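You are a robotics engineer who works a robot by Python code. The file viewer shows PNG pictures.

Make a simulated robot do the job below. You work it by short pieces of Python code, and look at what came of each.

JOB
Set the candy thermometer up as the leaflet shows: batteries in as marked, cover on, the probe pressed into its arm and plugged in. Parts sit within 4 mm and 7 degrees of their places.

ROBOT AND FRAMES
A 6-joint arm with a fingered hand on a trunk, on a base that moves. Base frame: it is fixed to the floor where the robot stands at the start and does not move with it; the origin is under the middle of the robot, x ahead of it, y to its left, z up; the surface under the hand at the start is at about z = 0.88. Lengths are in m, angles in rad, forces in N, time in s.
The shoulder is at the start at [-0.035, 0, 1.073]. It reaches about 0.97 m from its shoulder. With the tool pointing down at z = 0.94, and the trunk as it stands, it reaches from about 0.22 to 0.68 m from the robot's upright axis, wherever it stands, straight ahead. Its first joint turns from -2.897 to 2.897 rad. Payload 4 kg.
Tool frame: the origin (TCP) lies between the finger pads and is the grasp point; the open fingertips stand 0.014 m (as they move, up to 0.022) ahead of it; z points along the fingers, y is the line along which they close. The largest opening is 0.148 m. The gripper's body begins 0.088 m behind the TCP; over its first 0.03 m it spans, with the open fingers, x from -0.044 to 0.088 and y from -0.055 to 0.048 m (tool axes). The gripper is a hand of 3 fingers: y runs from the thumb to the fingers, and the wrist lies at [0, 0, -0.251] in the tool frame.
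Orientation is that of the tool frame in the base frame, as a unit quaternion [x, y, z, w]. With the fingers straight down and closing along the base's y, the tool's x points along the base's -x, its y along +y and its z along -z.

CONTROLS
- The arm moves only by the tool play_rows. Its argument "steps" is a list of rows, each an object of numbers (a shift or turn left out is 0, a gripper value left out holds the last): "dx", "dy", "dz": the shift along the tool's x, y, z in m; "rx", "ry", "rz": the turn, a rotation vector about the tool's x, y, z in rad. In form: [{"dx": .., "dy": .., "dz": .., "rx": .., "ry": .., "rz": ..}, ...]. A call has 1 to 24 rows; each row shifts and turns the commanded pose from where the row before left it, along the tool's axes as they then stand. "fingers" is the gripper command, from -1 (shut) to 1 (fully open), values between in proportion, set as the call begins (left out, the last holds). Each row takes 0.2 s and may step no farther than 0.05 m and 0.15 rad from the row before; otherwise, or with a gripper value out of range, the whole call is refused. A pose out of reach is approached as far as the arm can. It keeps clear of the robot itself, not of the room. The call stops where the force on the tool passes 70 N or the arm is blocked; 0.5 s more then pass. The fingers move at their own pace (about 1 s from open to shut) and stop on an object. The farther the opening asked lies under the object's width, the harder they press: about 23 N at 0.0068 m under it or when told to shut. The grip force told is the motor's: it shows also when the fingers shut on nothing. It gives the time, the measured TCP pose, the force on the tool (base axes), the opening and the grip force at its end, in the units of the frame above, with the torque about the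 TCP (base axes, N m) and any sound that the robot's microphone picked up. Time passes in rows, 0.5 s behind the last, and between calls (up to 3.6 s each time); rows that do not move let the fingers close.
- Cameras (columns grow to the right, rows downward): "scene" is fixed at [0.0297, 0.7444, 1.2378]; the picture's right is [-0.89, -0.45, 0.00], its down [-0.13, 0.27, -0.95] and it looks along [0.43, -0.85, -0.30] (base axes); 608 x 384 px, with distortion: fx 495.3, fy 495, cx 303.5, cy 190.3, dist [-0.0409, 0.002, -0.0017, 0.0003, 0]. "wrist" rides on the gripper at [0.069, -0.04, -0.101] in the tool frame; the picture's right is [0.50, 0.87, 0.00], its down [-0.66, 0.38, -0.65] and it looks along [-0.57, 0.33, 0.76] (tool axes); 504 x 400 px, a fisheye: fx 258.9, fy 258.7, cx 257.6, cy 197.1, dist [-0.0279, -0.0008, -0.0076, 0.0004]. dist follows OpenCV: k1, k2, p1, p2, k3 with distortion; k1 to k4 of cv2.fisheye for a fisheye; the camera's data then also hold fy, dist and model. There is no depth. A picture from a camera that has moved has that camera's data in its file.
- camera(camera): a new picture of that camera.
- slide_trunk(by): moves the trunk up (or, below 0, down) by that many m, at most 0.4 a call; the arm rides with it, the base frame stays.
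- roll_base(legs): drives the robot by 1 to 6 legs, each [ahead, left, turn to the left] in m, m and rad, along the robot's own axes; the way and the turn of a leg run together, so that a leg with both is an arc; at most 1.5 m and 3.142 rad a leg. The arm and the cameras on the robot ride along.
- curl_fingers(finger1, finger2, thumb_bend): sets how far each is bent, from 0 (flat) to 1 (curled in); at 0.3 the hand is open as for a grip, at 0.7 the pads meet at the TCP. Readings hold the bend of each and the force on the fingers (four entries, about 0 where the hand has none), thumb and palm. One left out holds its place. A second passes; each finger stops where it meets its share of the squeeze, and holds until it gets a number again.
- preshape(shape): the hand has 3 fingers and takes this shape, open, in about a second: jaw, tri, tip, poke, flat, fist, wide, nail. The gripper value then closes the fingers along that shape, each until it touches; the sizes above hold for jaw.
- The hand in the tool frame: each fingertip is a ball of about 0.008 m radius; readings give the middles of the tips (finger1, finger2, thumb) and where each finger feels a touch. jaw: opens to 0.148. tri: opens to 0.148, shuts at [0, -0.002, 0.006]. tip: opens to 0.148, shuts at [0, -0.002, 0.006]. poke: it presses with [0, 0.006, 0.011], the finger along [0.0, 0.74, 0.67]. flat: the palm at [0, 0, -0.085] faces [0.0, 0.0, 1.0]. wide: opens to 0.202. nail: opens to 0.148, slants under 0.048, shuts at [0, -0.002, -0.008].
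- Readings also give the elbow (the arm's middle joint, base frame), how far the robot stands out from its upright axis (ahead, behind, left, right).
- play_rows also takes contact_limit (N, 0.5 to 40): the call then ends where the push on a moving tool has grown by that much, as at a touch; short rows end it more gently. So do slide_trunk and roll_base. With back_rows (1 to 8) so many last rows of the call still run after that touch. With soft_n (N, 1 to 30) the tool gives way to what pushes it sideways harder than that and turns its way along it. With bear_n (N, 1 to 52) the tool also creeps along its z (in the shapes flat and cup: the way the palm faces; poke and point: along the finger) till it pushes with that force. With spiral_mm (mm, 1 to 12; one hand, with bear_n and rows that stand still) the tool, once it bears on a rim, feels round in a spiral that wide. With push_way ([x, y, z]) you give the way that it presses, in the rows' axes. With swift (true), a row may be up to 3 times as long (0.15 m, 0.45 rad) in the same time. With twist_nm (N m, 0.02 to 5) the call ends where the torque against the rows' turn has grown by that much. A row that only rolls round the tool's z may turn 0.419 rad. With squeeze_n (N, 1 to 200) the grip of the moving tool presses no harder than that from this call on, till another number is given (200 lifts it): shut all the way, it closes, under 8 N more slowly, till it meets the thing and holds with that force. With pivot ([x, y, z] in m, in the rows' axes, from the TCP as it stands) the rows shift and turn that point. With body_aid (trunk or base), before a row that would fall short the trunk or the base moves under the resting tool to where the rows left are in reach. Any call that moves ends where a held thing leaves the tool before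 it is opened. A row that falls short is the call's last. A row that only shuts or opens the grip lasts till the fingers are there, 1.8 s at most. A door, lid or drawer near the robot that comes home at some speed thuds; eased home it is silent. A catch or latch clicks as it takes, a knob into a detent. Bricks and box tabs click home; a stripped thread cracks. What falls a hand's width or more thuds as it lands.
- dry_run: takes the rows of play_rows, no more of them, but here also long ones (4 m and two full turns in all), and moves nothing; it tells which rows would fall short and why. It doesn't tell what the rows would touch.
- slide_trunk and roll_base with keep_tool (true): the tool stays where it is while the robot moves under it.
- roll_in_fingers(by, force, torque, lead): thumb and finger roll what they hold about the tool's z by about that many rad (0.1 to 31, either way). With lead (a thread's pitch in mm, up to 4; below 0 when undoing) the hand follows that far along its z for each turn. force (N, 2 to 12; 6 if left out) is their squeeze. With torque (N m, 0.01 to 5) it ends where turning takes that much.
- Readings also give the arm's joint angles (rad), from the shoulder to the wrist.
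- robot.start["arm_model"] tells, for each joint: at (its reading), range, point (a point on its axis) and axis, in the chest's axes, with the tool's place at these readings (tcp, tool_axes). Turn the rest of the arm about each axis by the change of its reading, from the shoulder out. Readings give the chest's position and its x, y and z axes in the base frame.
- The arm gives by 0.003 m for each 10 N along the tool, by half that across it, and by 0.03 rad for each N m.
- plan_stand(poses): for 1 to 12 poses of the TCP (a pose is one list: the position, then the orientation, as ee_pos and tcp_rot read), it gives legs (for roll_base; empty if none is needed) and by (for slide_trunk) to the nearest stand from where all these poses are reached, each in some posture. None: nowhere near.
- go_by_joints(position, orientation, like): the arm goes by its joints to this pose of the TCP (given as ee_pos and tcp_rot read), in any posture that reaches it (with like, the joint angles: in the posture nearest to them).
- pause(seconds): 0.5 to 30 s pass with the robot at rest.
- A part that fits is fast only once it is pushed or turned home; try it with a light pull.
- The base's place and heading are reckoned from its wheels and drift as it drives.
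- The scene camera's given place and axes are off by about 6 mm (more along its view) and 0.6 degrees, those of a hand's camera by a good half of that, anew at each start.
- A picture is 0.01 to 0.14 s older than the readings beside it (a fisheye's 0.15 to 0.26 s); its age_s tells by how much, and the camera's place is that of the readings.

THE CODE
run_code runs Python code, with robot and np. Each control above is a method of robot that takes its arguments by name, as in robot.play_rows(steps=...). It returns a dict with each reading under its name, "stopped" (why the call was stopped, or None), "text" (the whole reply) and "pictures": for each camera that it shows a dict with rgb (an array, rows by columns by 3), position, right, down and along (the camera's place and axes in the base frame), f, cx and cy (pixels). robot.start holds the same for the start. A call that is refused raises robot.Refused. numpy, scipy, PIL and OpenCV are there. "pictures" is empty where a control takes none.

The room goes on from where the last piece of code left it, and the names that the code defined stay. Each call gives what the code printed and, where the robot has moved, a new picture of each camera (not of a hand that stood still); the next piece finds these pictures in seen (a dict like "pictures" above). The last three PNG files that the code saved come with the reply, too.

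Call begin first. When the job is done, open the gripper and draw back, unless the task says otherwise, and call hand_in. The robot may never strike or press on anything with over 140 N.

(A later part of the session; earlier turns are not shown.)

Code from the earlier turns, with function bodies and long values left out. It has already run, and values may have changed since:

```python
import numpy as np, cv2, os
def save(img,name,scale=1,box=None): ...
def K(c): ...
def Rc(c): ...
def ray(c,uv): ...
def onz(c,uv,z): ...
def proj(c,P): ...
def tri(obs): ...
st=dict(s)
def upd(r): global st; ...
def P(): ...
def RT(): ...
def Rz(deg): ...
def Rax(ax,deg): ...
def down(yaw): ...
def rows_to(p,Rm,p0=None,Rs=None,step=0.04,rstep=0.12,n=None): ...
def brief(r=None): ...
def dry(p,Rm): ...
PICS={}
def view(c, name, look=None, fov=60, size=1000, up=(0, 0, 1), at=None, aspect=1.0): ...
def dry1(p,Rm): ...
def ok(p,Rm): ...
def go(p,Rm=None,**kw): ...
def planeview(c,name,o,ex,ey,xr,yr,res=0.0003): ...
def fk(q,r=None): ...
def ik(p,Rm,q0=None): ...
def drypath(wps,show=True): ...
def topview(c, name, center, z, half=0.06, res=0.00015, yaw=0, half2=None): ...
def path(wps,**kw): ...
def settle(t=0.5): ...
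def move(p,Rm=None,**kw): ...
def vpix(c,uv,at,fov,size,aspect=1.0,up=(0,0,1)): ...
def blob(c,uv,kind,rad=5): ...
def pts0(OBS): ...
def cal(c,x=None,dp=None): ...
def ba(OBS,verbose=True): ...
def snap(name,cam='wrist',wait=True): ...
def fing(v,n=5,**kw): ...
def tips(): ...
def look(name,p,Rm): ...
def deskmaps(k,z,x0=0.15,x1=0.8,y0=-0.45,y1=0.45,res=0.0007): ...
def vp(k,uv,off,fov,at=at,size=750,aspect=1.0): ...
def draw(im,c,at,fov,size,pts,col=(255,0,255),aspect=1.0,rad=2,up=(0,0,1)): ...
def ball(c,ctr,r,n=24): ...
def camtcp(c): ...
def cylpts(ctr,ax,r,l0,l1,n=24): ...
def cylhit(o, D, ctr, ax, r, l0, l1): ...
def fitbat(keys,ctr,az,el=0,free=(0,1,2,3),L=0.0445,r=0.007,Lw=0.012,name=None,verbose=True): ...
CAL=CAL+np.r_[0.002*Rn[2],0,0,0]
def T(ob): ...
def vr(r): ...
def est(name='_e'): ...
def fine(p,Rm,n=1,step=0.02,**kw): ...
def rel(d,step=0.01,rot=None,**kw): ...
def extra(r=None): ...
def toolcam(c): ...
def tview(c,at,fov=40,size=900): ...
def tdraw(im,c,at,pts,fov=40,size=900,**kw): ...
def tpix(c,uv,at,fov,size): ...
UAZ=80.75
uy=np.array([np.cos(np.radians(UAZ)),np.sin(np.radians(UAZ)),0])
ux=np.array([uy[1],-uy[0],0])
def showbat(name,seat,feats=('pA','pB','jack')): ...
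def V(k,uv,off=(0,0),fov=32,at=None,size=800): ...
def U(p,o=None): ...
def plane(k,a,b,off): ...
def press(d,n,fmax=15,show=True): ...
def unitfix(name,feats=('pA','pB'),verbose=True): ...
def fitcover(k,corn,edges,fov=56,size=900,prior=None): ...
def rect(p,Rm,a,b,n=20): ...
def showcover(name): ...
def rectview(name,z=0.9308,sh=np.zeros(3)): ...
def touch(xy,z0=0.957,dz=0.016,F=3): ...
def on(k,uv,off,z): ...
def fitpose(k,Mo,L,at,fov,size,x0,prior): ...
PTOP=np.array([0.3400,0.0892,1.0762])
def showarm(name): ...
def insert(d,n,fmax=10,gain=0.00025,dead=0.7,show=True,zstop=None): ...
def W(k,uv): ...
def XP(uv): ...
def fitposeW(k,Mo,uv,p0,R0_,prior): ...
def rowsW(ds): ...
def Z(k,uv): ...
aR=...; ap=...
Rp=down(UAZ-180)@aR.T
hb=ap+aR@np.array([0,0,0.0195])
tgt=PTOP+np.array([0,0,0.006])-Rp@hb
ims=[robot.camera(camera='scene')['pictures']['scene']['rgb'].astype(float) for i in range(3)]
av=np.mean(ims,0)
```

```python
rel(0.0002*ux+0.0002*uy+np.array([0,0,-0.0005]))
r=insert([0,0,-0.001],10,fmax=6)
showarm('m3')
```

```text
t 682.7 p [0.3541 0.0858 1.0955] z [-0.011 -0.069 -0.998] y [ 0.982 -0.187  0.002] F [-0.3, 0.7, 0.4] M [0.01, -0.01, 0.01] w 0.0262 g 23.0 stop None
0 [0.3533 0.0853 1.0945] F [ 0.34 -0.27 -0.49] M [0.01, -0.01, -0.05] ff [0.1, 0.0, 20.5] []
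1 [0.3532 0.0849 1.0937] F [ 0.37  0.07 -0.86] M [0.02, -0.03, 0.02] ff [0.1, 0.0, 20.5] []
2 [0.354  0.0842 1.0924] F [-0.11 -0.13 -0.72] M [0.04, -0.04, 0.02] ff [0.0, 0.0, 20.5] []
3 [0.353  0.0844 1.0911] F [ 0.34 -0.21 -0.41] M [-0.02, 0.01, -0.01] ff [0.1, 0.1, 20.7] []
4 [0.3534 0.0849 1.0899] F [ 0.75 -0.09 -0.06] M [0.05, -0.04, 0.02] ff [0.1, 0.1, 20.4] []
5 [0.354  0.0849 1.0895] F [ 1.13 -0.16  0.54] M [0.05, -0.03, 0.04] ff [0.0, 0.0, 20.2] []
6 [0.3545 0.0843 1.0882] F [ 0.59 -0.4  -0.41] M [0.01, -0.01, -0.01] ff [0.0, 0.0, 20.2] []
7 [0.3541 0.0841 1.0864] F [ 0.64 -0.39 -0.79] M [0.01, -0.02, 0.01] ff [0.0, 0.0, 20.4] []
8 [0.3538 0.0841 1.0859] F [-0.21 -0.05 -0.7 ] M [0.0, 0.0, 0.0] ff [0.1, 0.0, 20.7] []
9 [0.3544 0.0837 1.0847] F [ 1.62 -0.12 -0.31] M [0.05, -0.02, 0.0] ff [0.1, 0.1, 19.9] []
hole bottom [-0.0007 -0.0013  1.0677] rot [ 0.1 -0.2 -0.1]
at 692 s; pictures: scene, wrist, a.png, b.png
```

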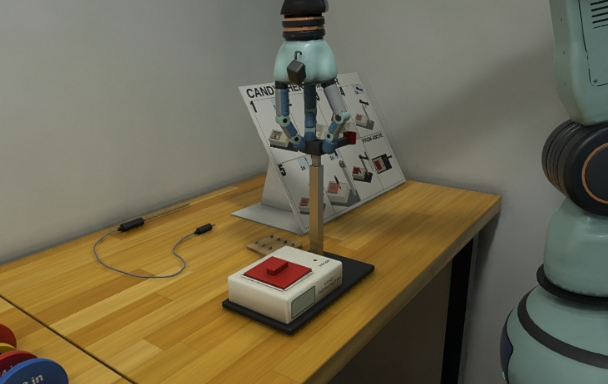

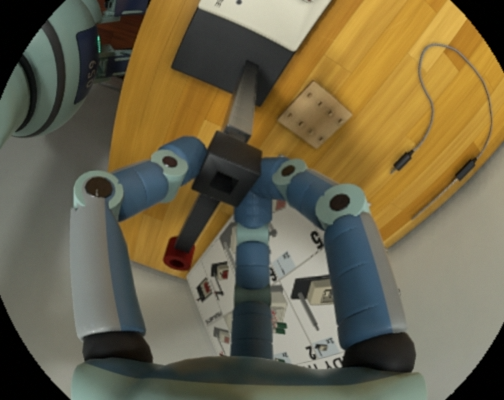

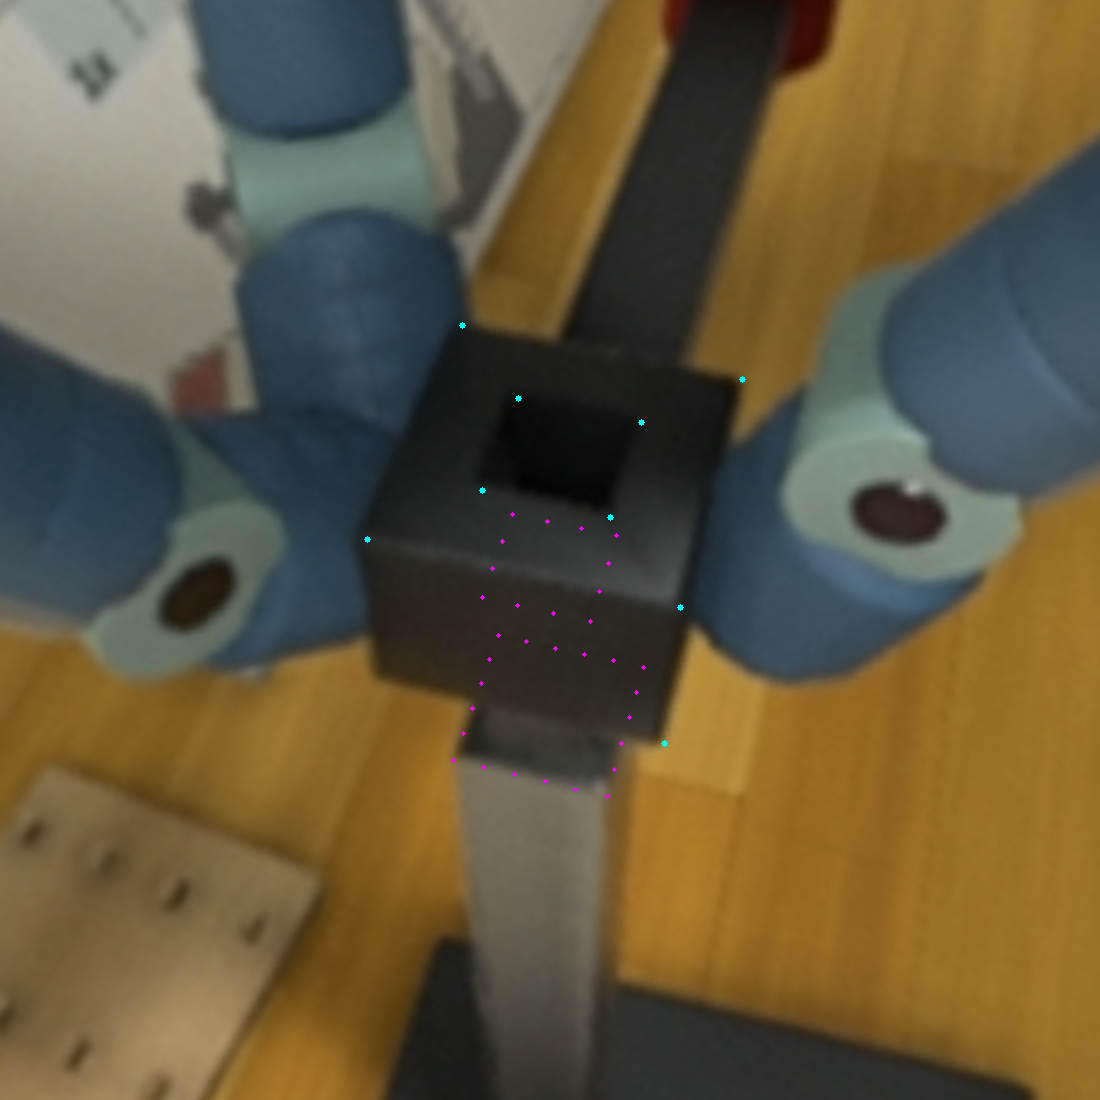

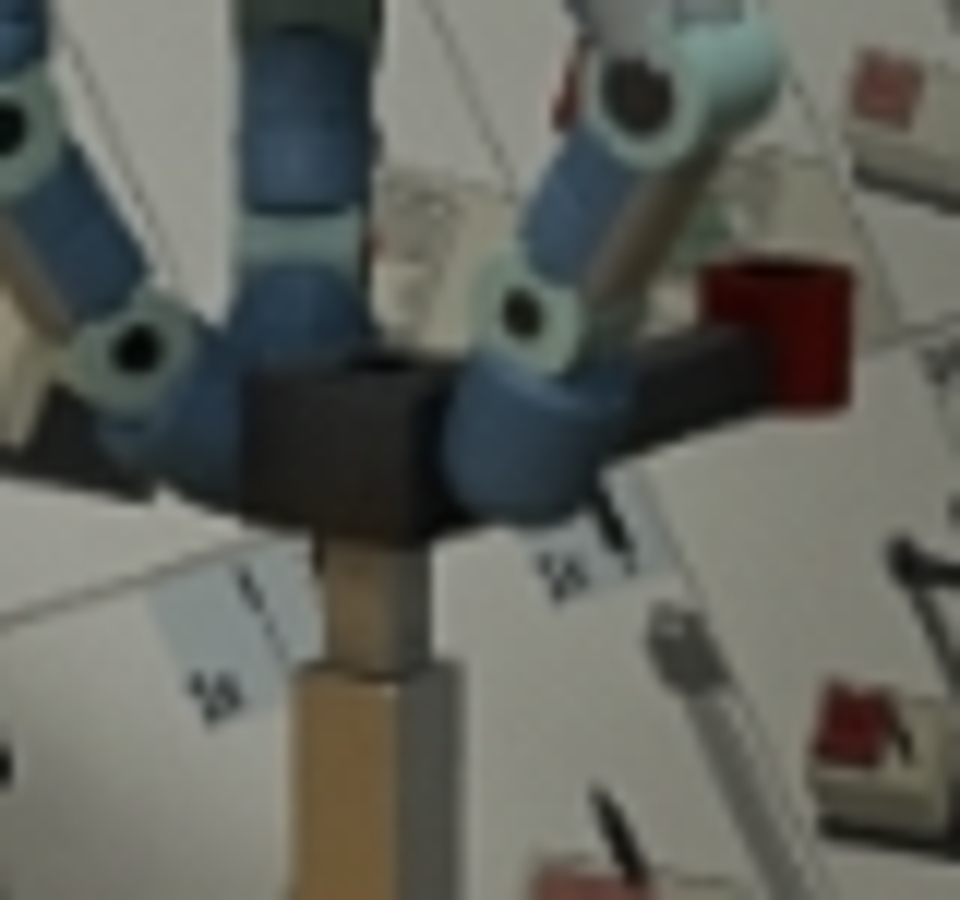

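```python
r=insert([0,0,-0.0015],12,fmax=7)
showarm('m4')
```

```text
0 [0.3537 0.0844 1.0835] F [ 1.84 -1.16 -0.01] M [0.01, -0.04, 0.01] ff [0.0, 0.0, 20.0] []
1 [0.354  0.0844 1.0811] F [ 0.83 -0.73 -0.67] M [0.01, 0.01, -0.01] ff [0.1, 0.1, 20.5] []
2 [0.3545 0.0846 1.0798] F [ 0.26 -0.12 -0.66] M [0.03, -0.04, 0.03] ff [0.0, 0.0, 20.9] []
3 [0.3537 0.0843 1.0787] F [ 0.11  0.14 -0.63] M [0.06, 0.0, 0.04] ff [0.0, 0.0, 21.0] []
4 [0.3537 0.0842 1.0774] F [ 0.17  0.02 -0.5 ] M [0.0, -0.01, 0.01] ff [0.0, 0.0, 21.0] []
5 [0.3541 0.0848 1.0768] F [ 1.07 -1.46 -0.06] M [-0.02, 0.03, -0.02] ff [0.1, 0.0, 20.4] []
6 [0.3534 0.0839 1.0744] F [ 2.12 -0.38  0.07] M [0.01, -0.01, -0.01] ff [0.0, 0.0, 19.9] []
7 [0.354  0.0844 1.0721] F [ 1.08  0.15 -0.73] M [0.0, -0.04, 0.0] ff [0.0, 0.0, 20.6] []
8 [0.3539 0.0839 1.0711] F [2.5  0.75 0.3 ] M [0.01, -0.04, -0.03] ff [0.0, 0.0, 20.0] []
9 [0.3541 0.0834 1.0694] F [ 0.85  0.27 -0.13] M [-0.01, 0.02, 0.03] ff [0.0, 0.0, 20.7] []
10 [0.3541 0.0833 1.0689] F [ 0.45 -0.03 -0.62] M [0.02, -0.02, 0.01] ff [0.0, 0.0, 21.1] []
11 [0.3543 0.0836 1.0671] F [ 0.06  0.13 -0.36] M [0.0, -0.04, -0.01] ff [0.1, 0.0, 21.1] []
hole bottom [-0.0001 -0.0011  1.0497] rot [ 0.1 -0.1 -0.1]
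at 704 s; pictures: scene, wrist, a.png, b.png
```

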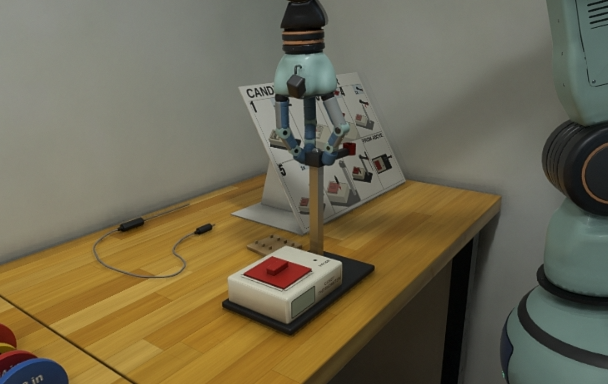

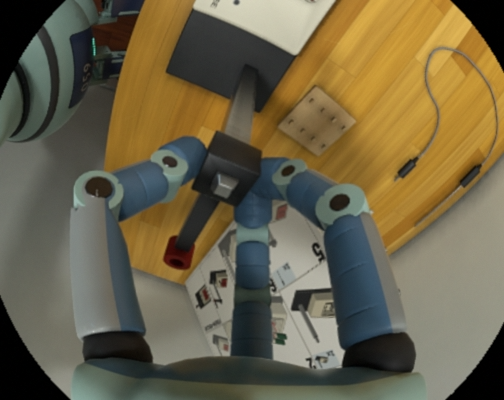

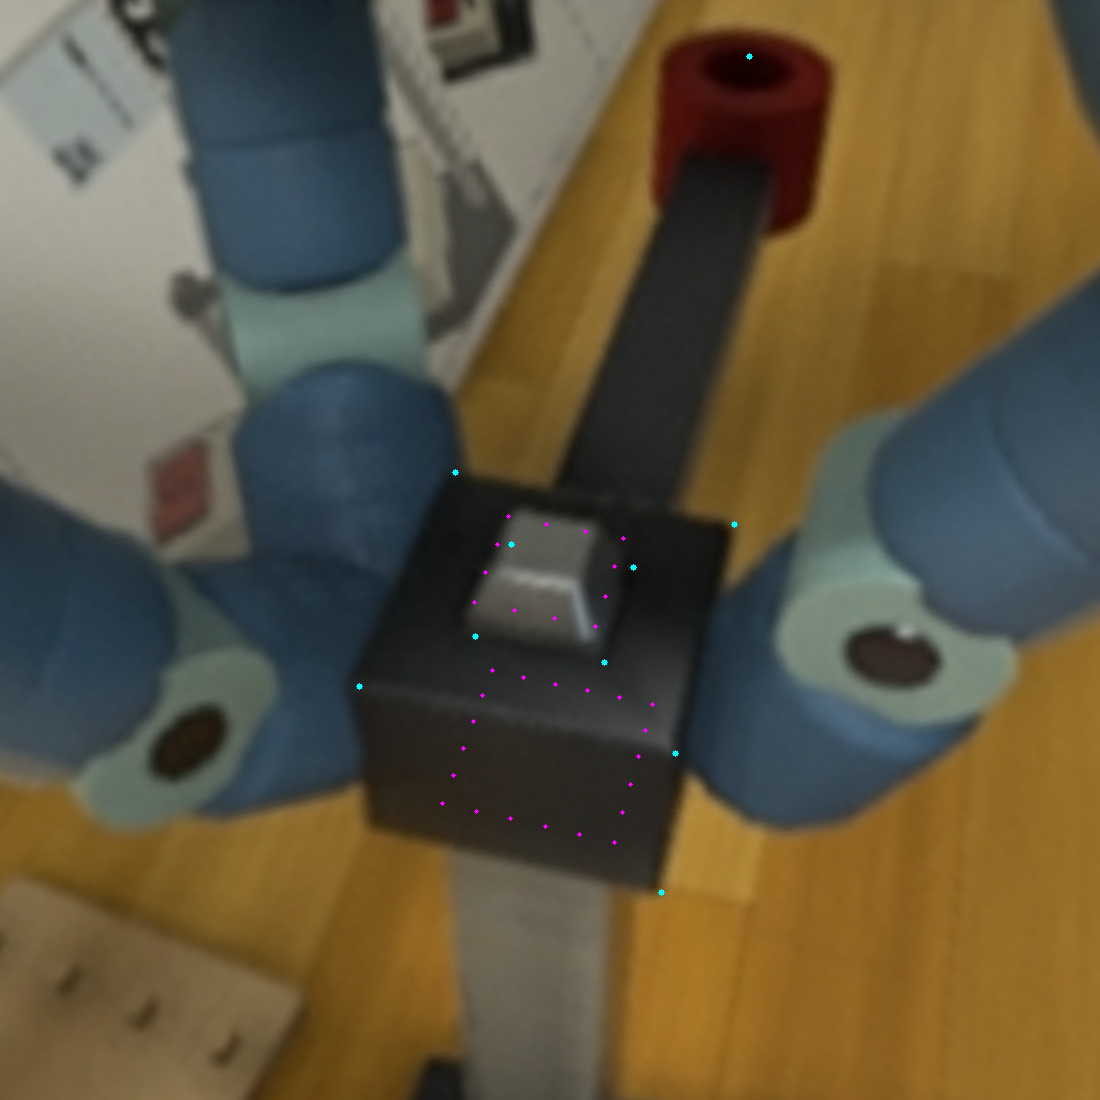

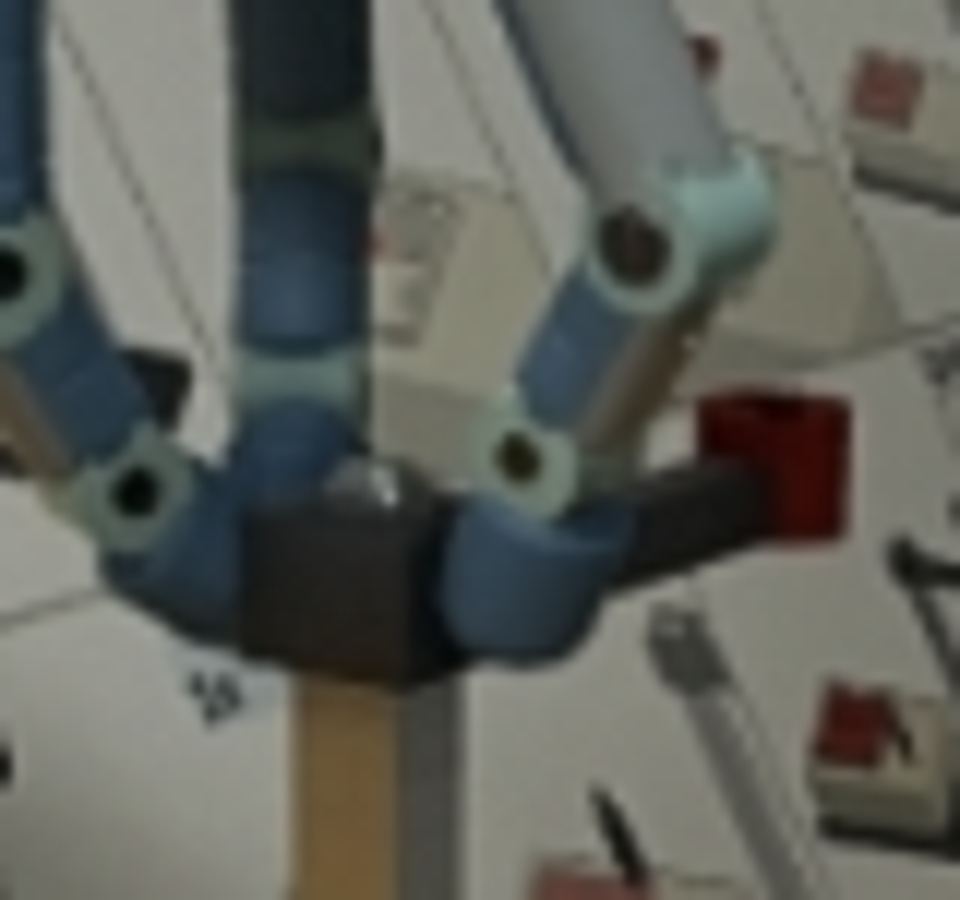

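```python
r=insert([0,0,-0.0006],12,fmax=11)
showarm('m5')
```

```text
0 [0.354  0.0836 1.0665] F [-0.01  0.22  1.61] M [0.03, 0.07, 0.0] ff [0.0, 0.1, 21.2] []
1 [0.354  0.0836 1.0665] F [0.14 0.19 1.88] M [0.05, 0.05, 0.0] ff [0.0, 0.0, 21.2] []
2 [0.354  0.0835 1.0665] F [-0.38  1.66  3.06] M [0.0, 0.04, -0.04] ff [0.0, 0.0, 21.8] []
3 [0.354  0.0838 1.0657] F [-0.1   0.3   5.38] M [0.04, 0.07, -0.04] ff [0.0, 0.0, 21.7] []
4 [0.354  0.0838 1.0657] F [0.51 0.34 4.8 ] M [0.03, 0.09, 0.01] ff [0.1, 0.0, 21.6] []
5 [0.3541 0.0842 1.0656] F [ 0.75 -1.46  7.71] M [0.03, 0.13, 0.02] ff [0.1, 0.0, 21.3] []
6 [0.3539 0.084  1.0656] F [ 0.72 -0.53  8.13] M [0.01, 0.14, 0.02] ff [0.1, 0.0, 21.6] []
7 [0.3541 0.0839 1.0655] F [ 0.36 -0.05 10.64] M [0.05, 0.15, -0.02] ff [0.0, 0.0, 22.0] []
8 [0.3539 0.0838 1.0655] F [ 0.44  0.17 10.  ] M [0.02, 0.16, 0.02] ff [0.0, 0.1, 21.9] []
9 [0.3539 0.0838 1.0655] F [ 0.5  -0.32 10.31] M [0.06, 0.17, -0.01] ff [0.1, 0.1, 21.9] []
10 [0.3546 0.0838 1.0651] F [ 0.51 -0.1  12.73] M [0.02, 0.2, 0.0] ff [0.1, 0.1, 22.2] []
hole bottom [ 0.     -0.0003  1.048 ] rot [ 0.2 -0.  -0.1]
at 714 s; pictures: scene, wrist, a.png, b.png
```

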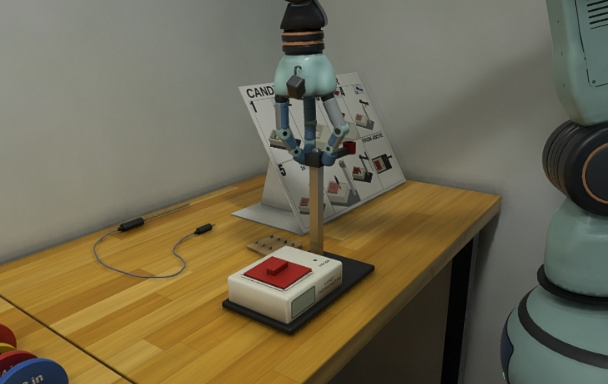

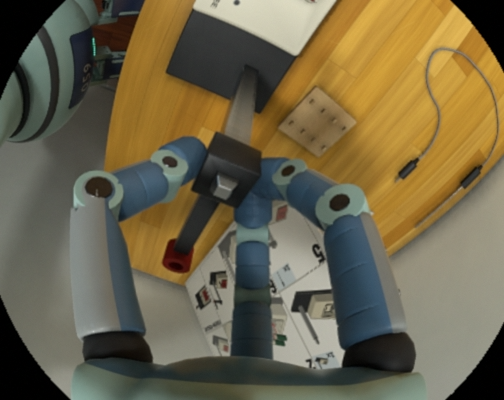

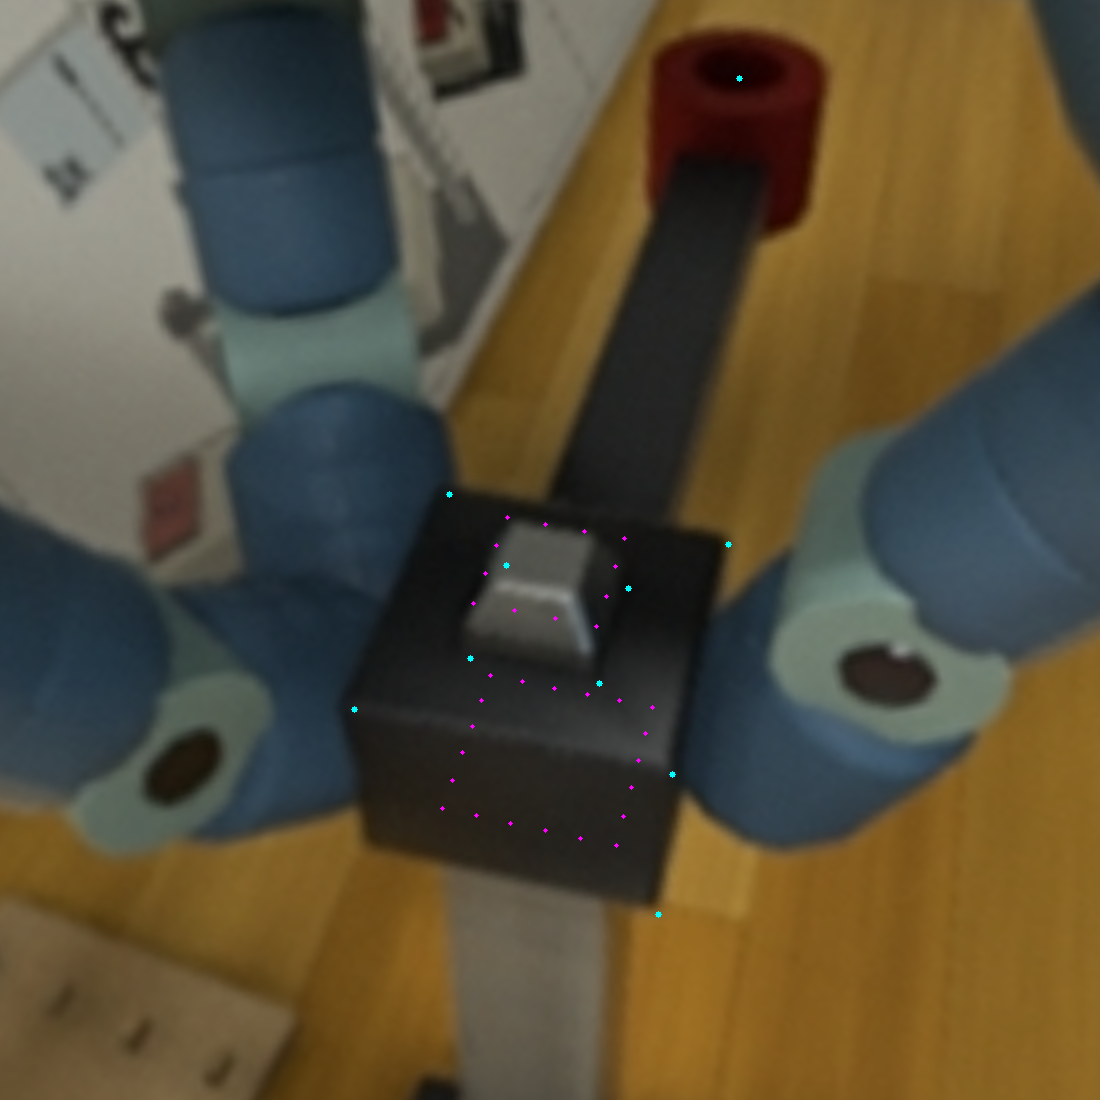

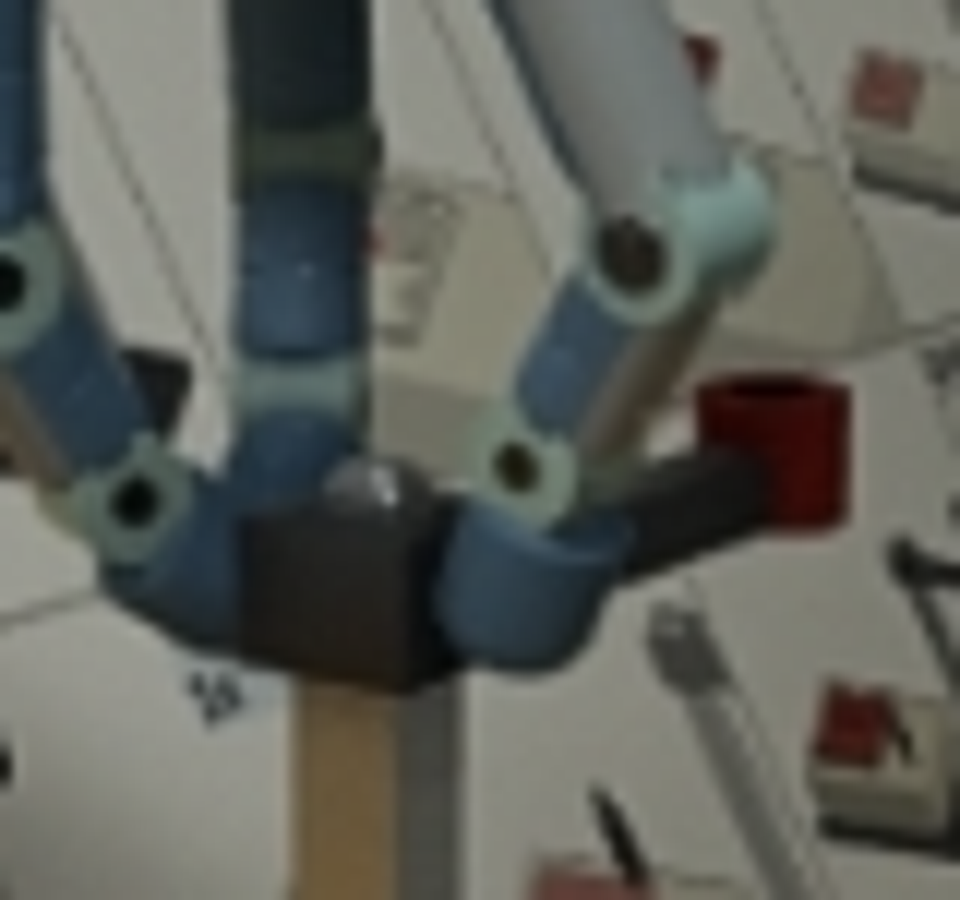

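```python
print(r['text'])
r=insert([0,0,0.001],8,fmax=4)
```

```text
time: 713.4
ee_pos: [0.3549, 0.0835, 1.0646]
tcp_rot: [0.77, 0.637, -0.028, 0.022]
ft_force: [-0.5, -0.8, 13.1]
mean force: [0.51, -0.1, 12.73]
moment: [0.02, 0.2, 0.0]
gripper_width: 0.0261
grip_force: 22.5
shape: jaw
bend: [0.71, 0.71, 0.56]
finger forces: [0.1, 0.1, 0.0, 0.0, 22.2, 0.1]
fingertips: [[0.0051, 0.0024, 0.0051], [-0.0054, 0.0027, 0.0045], [0.0, -0.0331, 0.0043]]
touch: [-, -, [0.0005, -0.0285, 0.0053]]
joint angles: [-0.283, -0.045, 0.0, 1.929, -0.119, 1.131, 0.522]
elbow: [0.0471, 0.0055, 1.4386]
joints allow a turn about the tool's z of: [2.443, -3.491]
trunk travel left (down, up): [-0.225, 0.092]
robot x, y, heading: [-0.0025, 0.0015, -0.001]
stands out: [0.41, 0.303, 0.353, 0.26]
chest position: [-0.0653, 0.0002, 1.0781]
chest axes: [[0.9858, 0.0, -0.1681], [0.0, 1.0, 0.0001], [0.1681, -0.0001, 0.9858]]
0 [0.3546 0.0844 1.0654] F [-1.72 -0.46 10.76] M [-0.01, 0.21, 0.01] ff [0.1, 0.1, 22.9] []
1 [0.3546 0.0844 1.0654] F [-1.53 -1.04 10.68] M [0.02, 0.18, 0.01] ff [0.1, 0.0, 23.0] []
2 [0.3542 0.0843 1.0653] F [-0.38 -0.53  8.37] M [0.01, 0.14, 0.0] ff [0.0, 0.1, 22.3] []
3 [0.3541 0.0836 1.0657] F [1.02 2.49 6.12] M [0.0, 0.07, 0.01] ff [0.0, 0.0, 21.6] []
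4 [0.3545 0.0833 1.066 ] F [2.12 2.08 5.13] M [0.02, 0.06, -0.07] ff [0.0, 0.1, 20.9] []
5 [0.3539 0.0836 1.0665] F [ 1.48 -0.94  0.93] M [-0.03, 0.02, 0.01] ff [0.0, 0.0, 20.4] []
6 [0.3541 0.0833 1.0666] F [ 0.62 -0.57  0.53] M [0.01, 0.03, 0.03] ff [0.1, 0.0, 20.7] []
7 [0.3546 0.0839 1.0671] F [ 0.29 -0.14 -0.96] M [0.03, -0.01, -0.03] ff [0.0, 0.0, 21.1] []
at 721 s; pictures: scene, wrist
```

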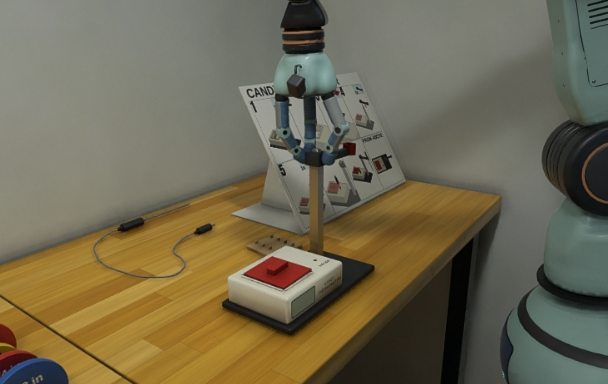

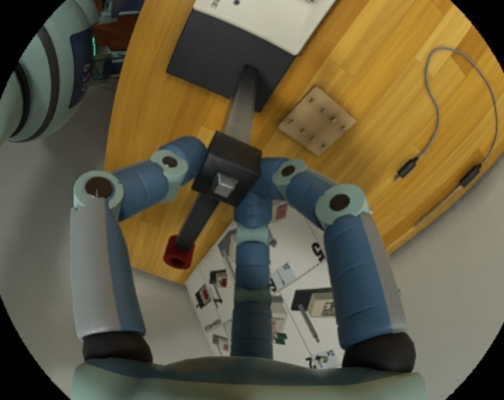

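```python
r=insert([0,0,0.001],3,fmax=3.5)
showarm('m6')
```

```text
0 [0.3542 0.0838 1.0682] F [-0.12 -0.28 -0.78] M [0.04, 0.04, -0.01] ff [0.0, 0.1, 21.3] []
1 [0.3541 0.0836 1.0696] F [ 0.07 -0.75 -1.25] M [0.01, -0.02, -0.01] ff [0.1, 0.0, 21.0] []
2 [0.3545 0.0844 1.0715] F [ 0.08 -0.48 -0.6 ] M [0.04, -0.02, -0.01] ff [0.0, 0.1, 21.1] []
hole bottom [ 0.0005 -0.0012  1.0541] rot [ 0.1 -0.1 -0. ]
at 724 s; pictures: scene, wrist, a.png, b.png
```

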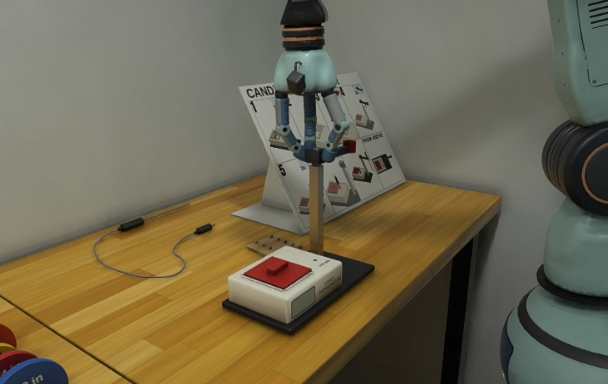

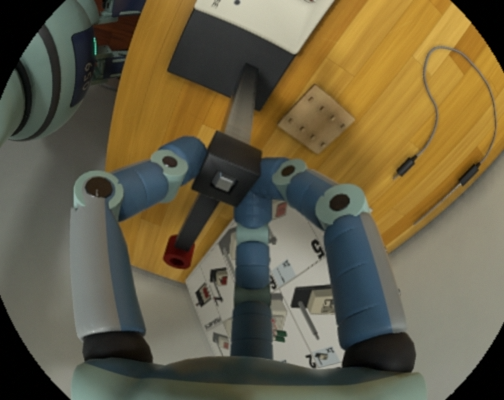

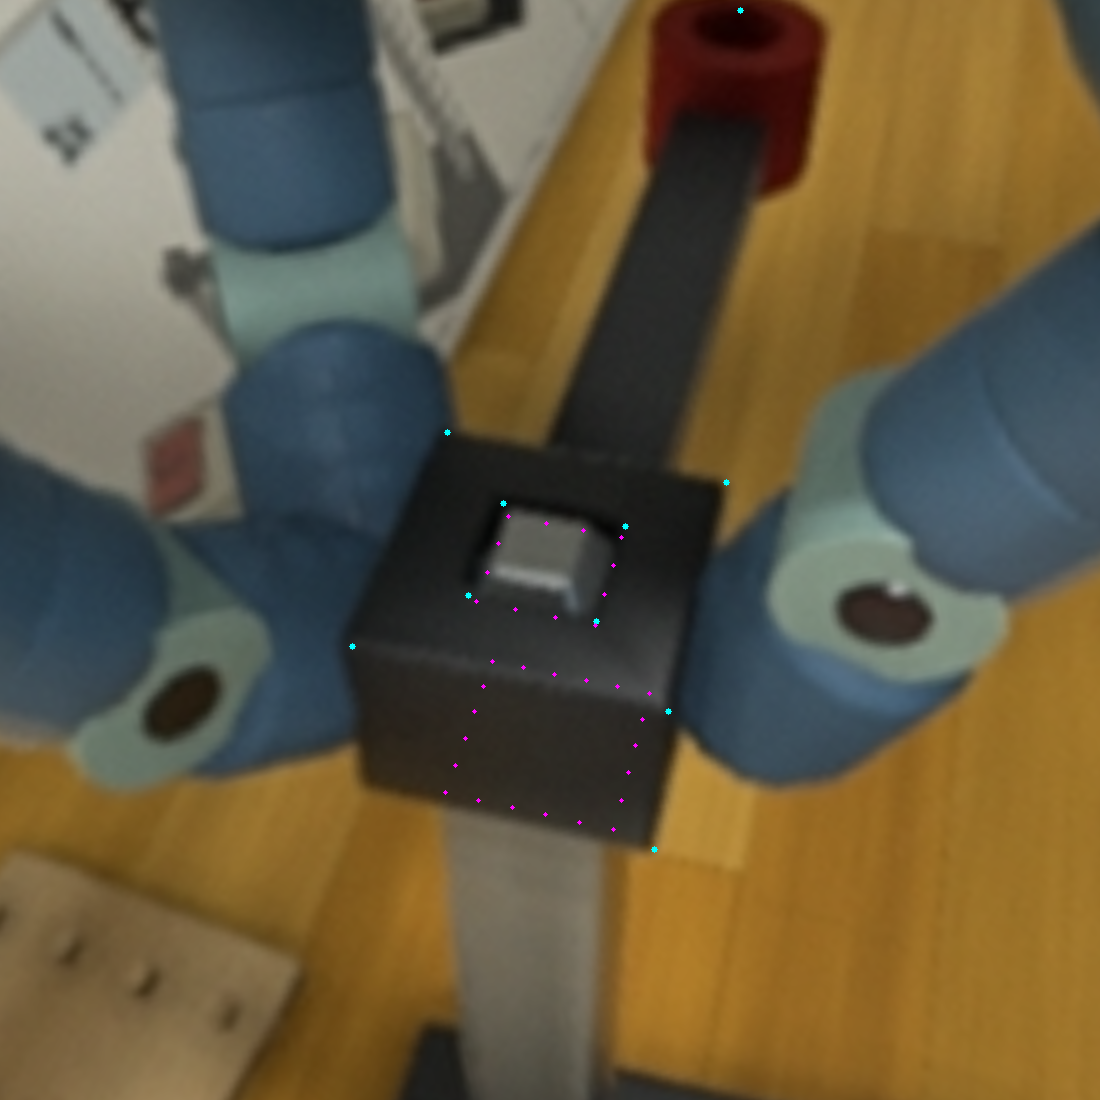

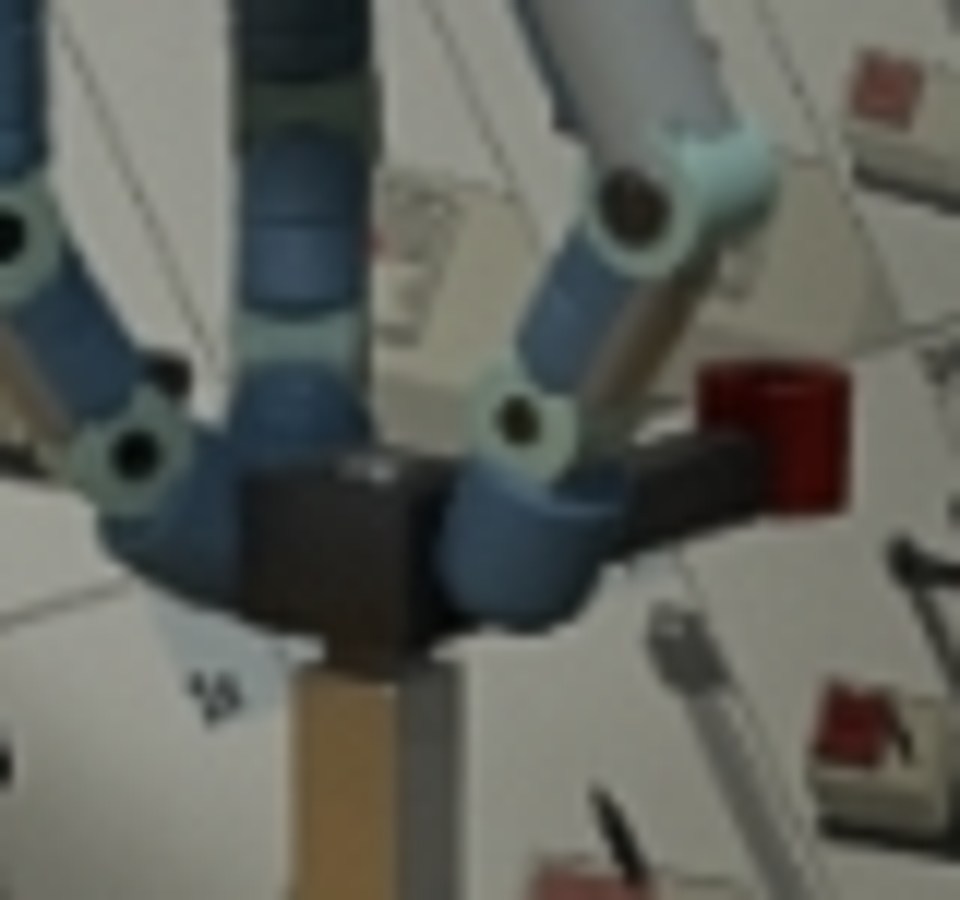

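```python
r=insert([0,0,-0.0012],14,fmax=15)
r=insert([0,0,0.0015],4,fmax=3)
```

```text
0 [0.3545 0.0834 1.0703] F [-0.12  0.07 -0.72] M [0.02, -0.06, 0.0] ff [0.1, 0.1, 21.0] []
1 [0.3553 0.0837 1.0689] F [-0.93 -0.75 -0.3 ] M [0.04, -0.02, 0.02] ff [0.0, 0.0, 21.5] []
2 [0.355  0.0831 1.067 ] F [0.04 0.17 0.14] M [0.05, -0.04, 0.02] ff [0.0, 0.0, 21.2] []
3 [0.355  0.0831 1.067 ] F [ 0.03 -0.08 -0.78] M [0.04, -0.05, -0.02] ff [0.1, 0.1, 21.2] []
4 [0.3547 0.0848 1.0663] F [-0.29  0.19  4.12] M [0.02, 0.09, -0.01] ff [0.0, 0.1, 21.5] []
5 [0.3547 0.0848 1.0658] F [0.22 0.14 6.98] M [0.05, 0.14, -0.02] ff [0.0, 0.0, 21.9] []
6 [0.3544 0.0847 1.0658] F [ 0.12 -0.02  7.76] M [0.02, 0.13, -0.03] ff [0.1, 0.0, 21.9] []
7 [0.3552 0.0843 1.0653] F [-0.97  0.97 11.94] M [0.02, 0.17, -0.03] ff [0.1, 0.1, 22.3] []
8 [0.355  0.0842 1.065 ] F [-0.16 -0.12 12.61] M [0.01, 0.2, 0.01] ff [0.0, 0.0, 22.7] []
9 [0.3548 0.0844 1.0649] F [-0.18 -0.59 15.23] M [0.01, 0.22, -0.01] ff [0.1, 0.0, 22.8] []
0 [0.3553 0.0847 1.0654] F [-2.11 -1.2  10.66] M [-0.03, 0.19, 0.01] ff [0.1, 0.0, 23.4] []
1 [0.355  0.0844 1.0654] F [ 0.31 -0.97  6.74] M [0.0, 0.11, 0.06] ff [0.0, 0.0, 21.8] []
2 [0.355  0.0846 1.0658] F [-0.33 -0.06  5.33] M [0.03, 0.12, 0.01] ff [0.0, 0.1, 21.9] []
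3 [0.3547 0.0838 1.0667] F [-0.5  -0.45  0.85] M [0.01, 0.05, 0.0] ff [0.1, 0.1, 21.4] []
at 737 s; pictures: scene, wrist
```

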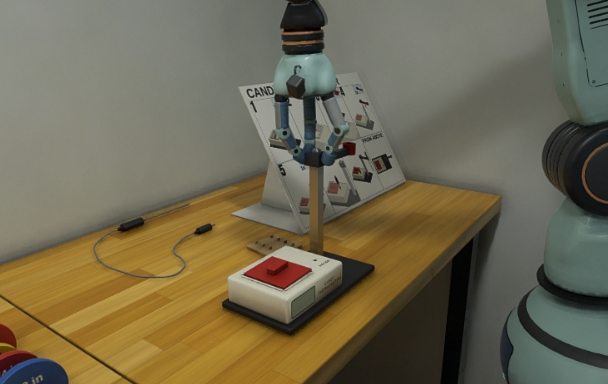

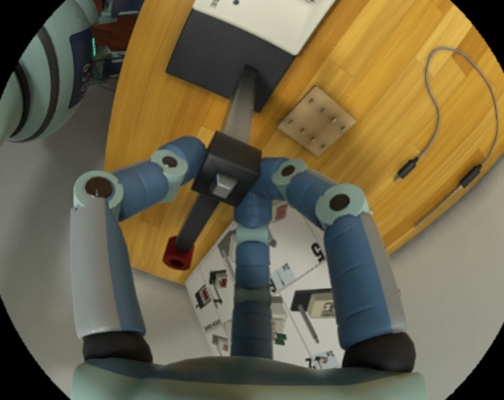

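```python
r=fing(vr(0.05),6); tips()
rel([0,0,0.07],step=0.015); settle()
c=cal(snap('m7'));im=view(c,'a.png',at=PTOP-0.047*uy,fov=60,size=1100)
s_=snap('sg','scene',wait=False);save(s_['rgb'],'b.png',12,(285,120,365,185))
```

```text
w 0.0844 bend [0.47, 0.47, 0.47] tips [[0.0426, 0.0249, 0.0067], [-0.0434, 0.0249, 0.0062], [0.0, -0.0522, 0.0059]] ff [0.0, 0.0, 0.0, 0.0, 0.0, 0.1] g 0.0
t 740.5 p [0.3537 0.0839 1.1364] z [-0.009 -0.067 -0.998] y [ 0.982 -0.187  0.004] F [-0.5, -0.1, -0.1] M [0.03, 0.01, 0.0] w 0.0844 g 0.1 stop None
at 742 s; pictures: scene, wrist, a.png, b.png
```

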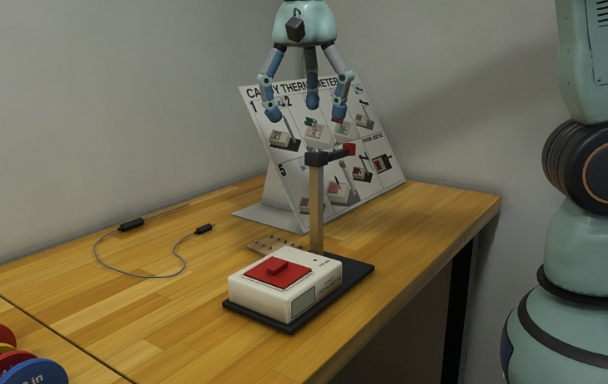

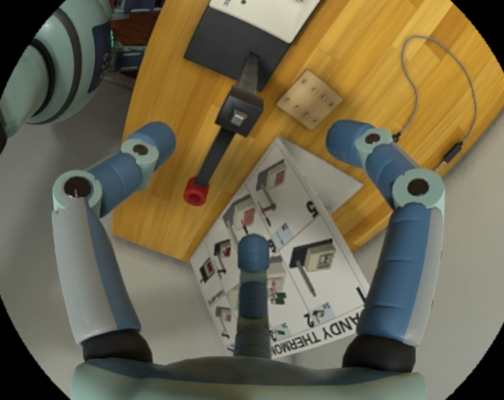

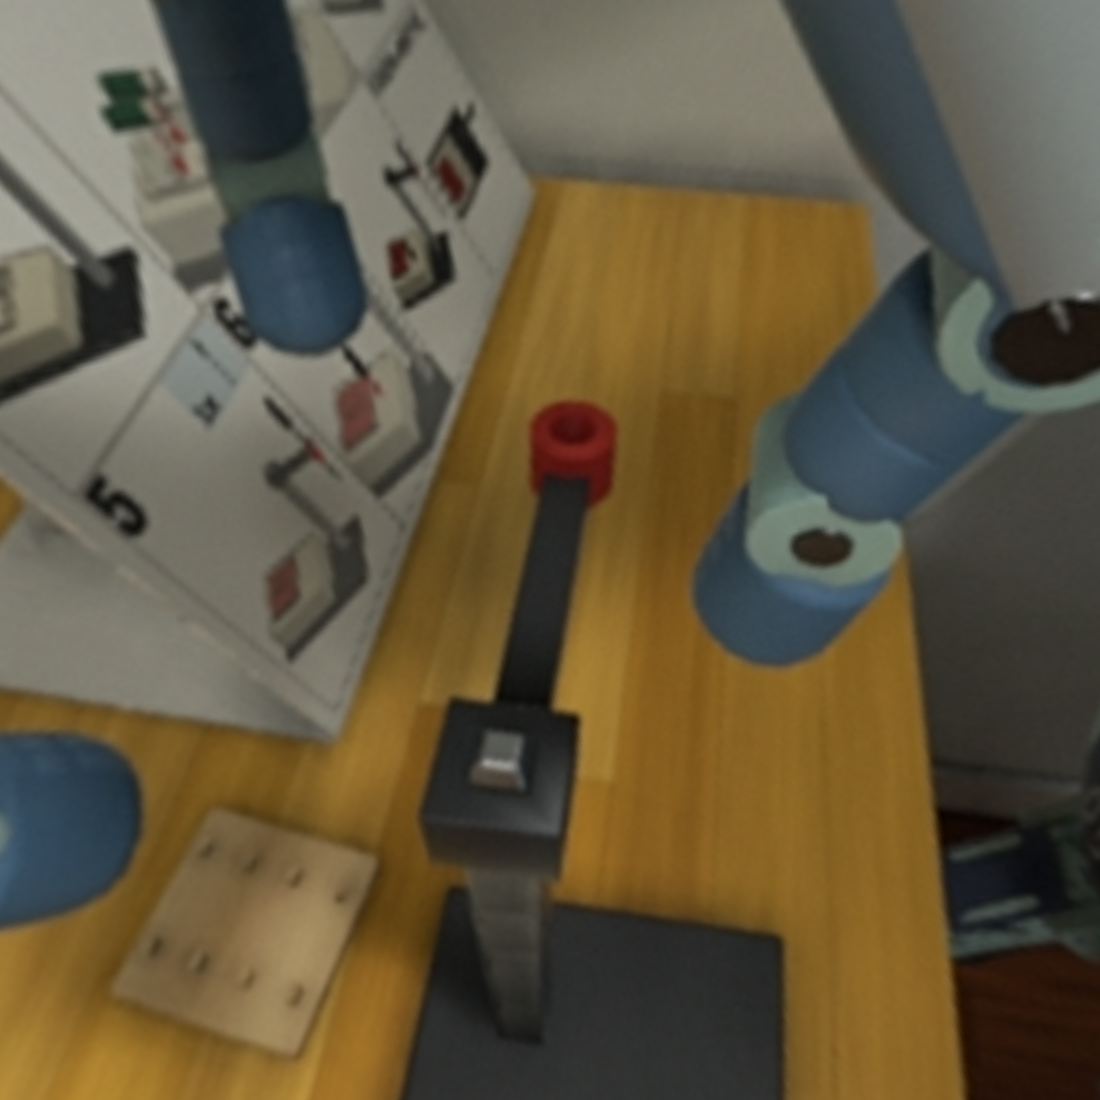

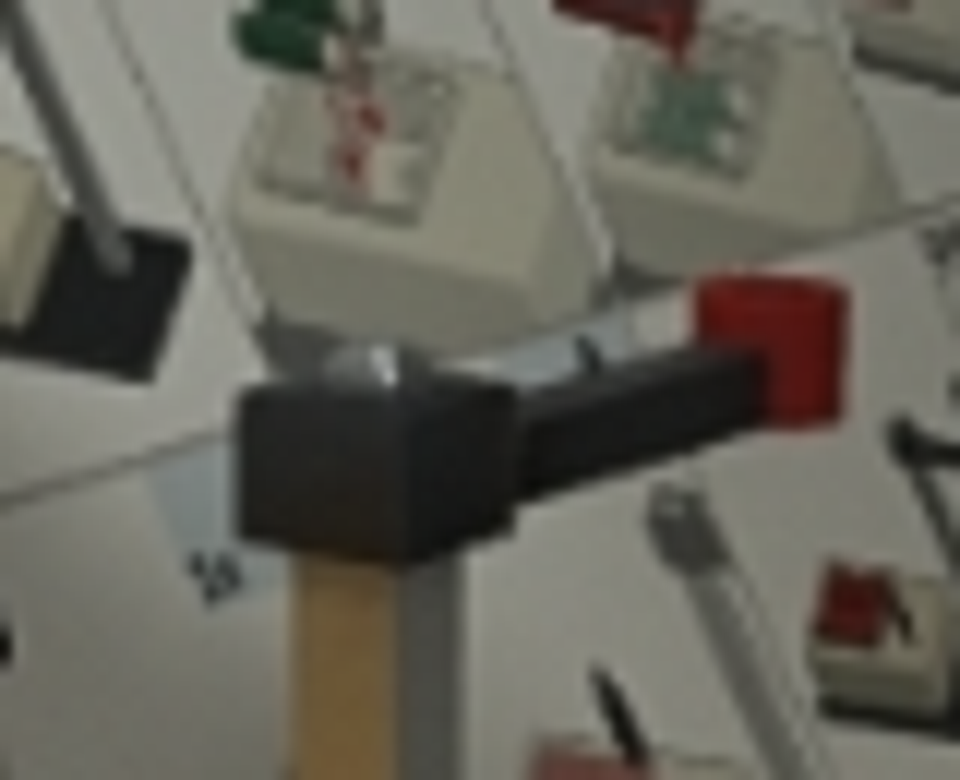

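```python
print(CAL); print(down(0).round(2)); print(st['joint angles'])
```

```text
[ 0.0034 -0.0025  0.0001  0.0002 -0.0009  0.0012]
[[-1.  0.  0.]
 [ 0.  1.  0.]
 [ 0.  0. -1.]]
[-0.295, -0.098, 0.0, 1.782, -0.115, 1.328, 0.51]
at 742 s; pictures: none, as the robot has not moved
```

```python
RG0=np.array([0.325,-0.004,1.0685])
def campos(yaw): return 0.08*np.array([np.cos(np.radians(yaw+210)),np.sin(np.radians(yaw+210)),0])
for nm,yaw in (('r1',-99),('r2',-30),('r3',50)):
    p=RG0-0.45*campos(yaw);p[2]=1.115
    look(nm,p,down(yaw))
ims=[view(cal(PICS[k]),None,at=RG0,fov=20,size=620) for k in ('r1','r2','r3')]
for im,k in zip(ims,('r1','r2','r3')): draw(im,cal(PICS[k]),RG0,20,620,cylpts(RG0,[0,0,1],0.011,0,0))
save(np.hstack(ims),'a.png')
```

```text
t 743.3 p [ 0.3374 -0.0341  1.1173] z [-0.007 -0.004 -1.   ] y [ 0.987 -0.158 -0.007] F [-0.4, 0.2, -0.2] M [0.02, 0.03, 0.0] w 0.0844 g 0.0 stop None
t 746.4 p [ 0.3632 -0.0075  1.1117] z [-0.003  0.003 -1.   ] y [0.504 0.864 0.001] F [-0.1, 0.5, 0.4] M [0.0, 0.0, 0.0] w 0.0844 g 0.1 stop None
t 749.7 p [0.3297 0.0303 1.1145] z [ 0.001 -0.006 -1.   ] y [-0.767  0.642 -0.005] F [0.3, 0.2, 0.2] M [-0.04, 0.0, -0.01] w 0.0844 g 0.1 stop None
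at 750 s; pictures: scene, wrist, a.png
```

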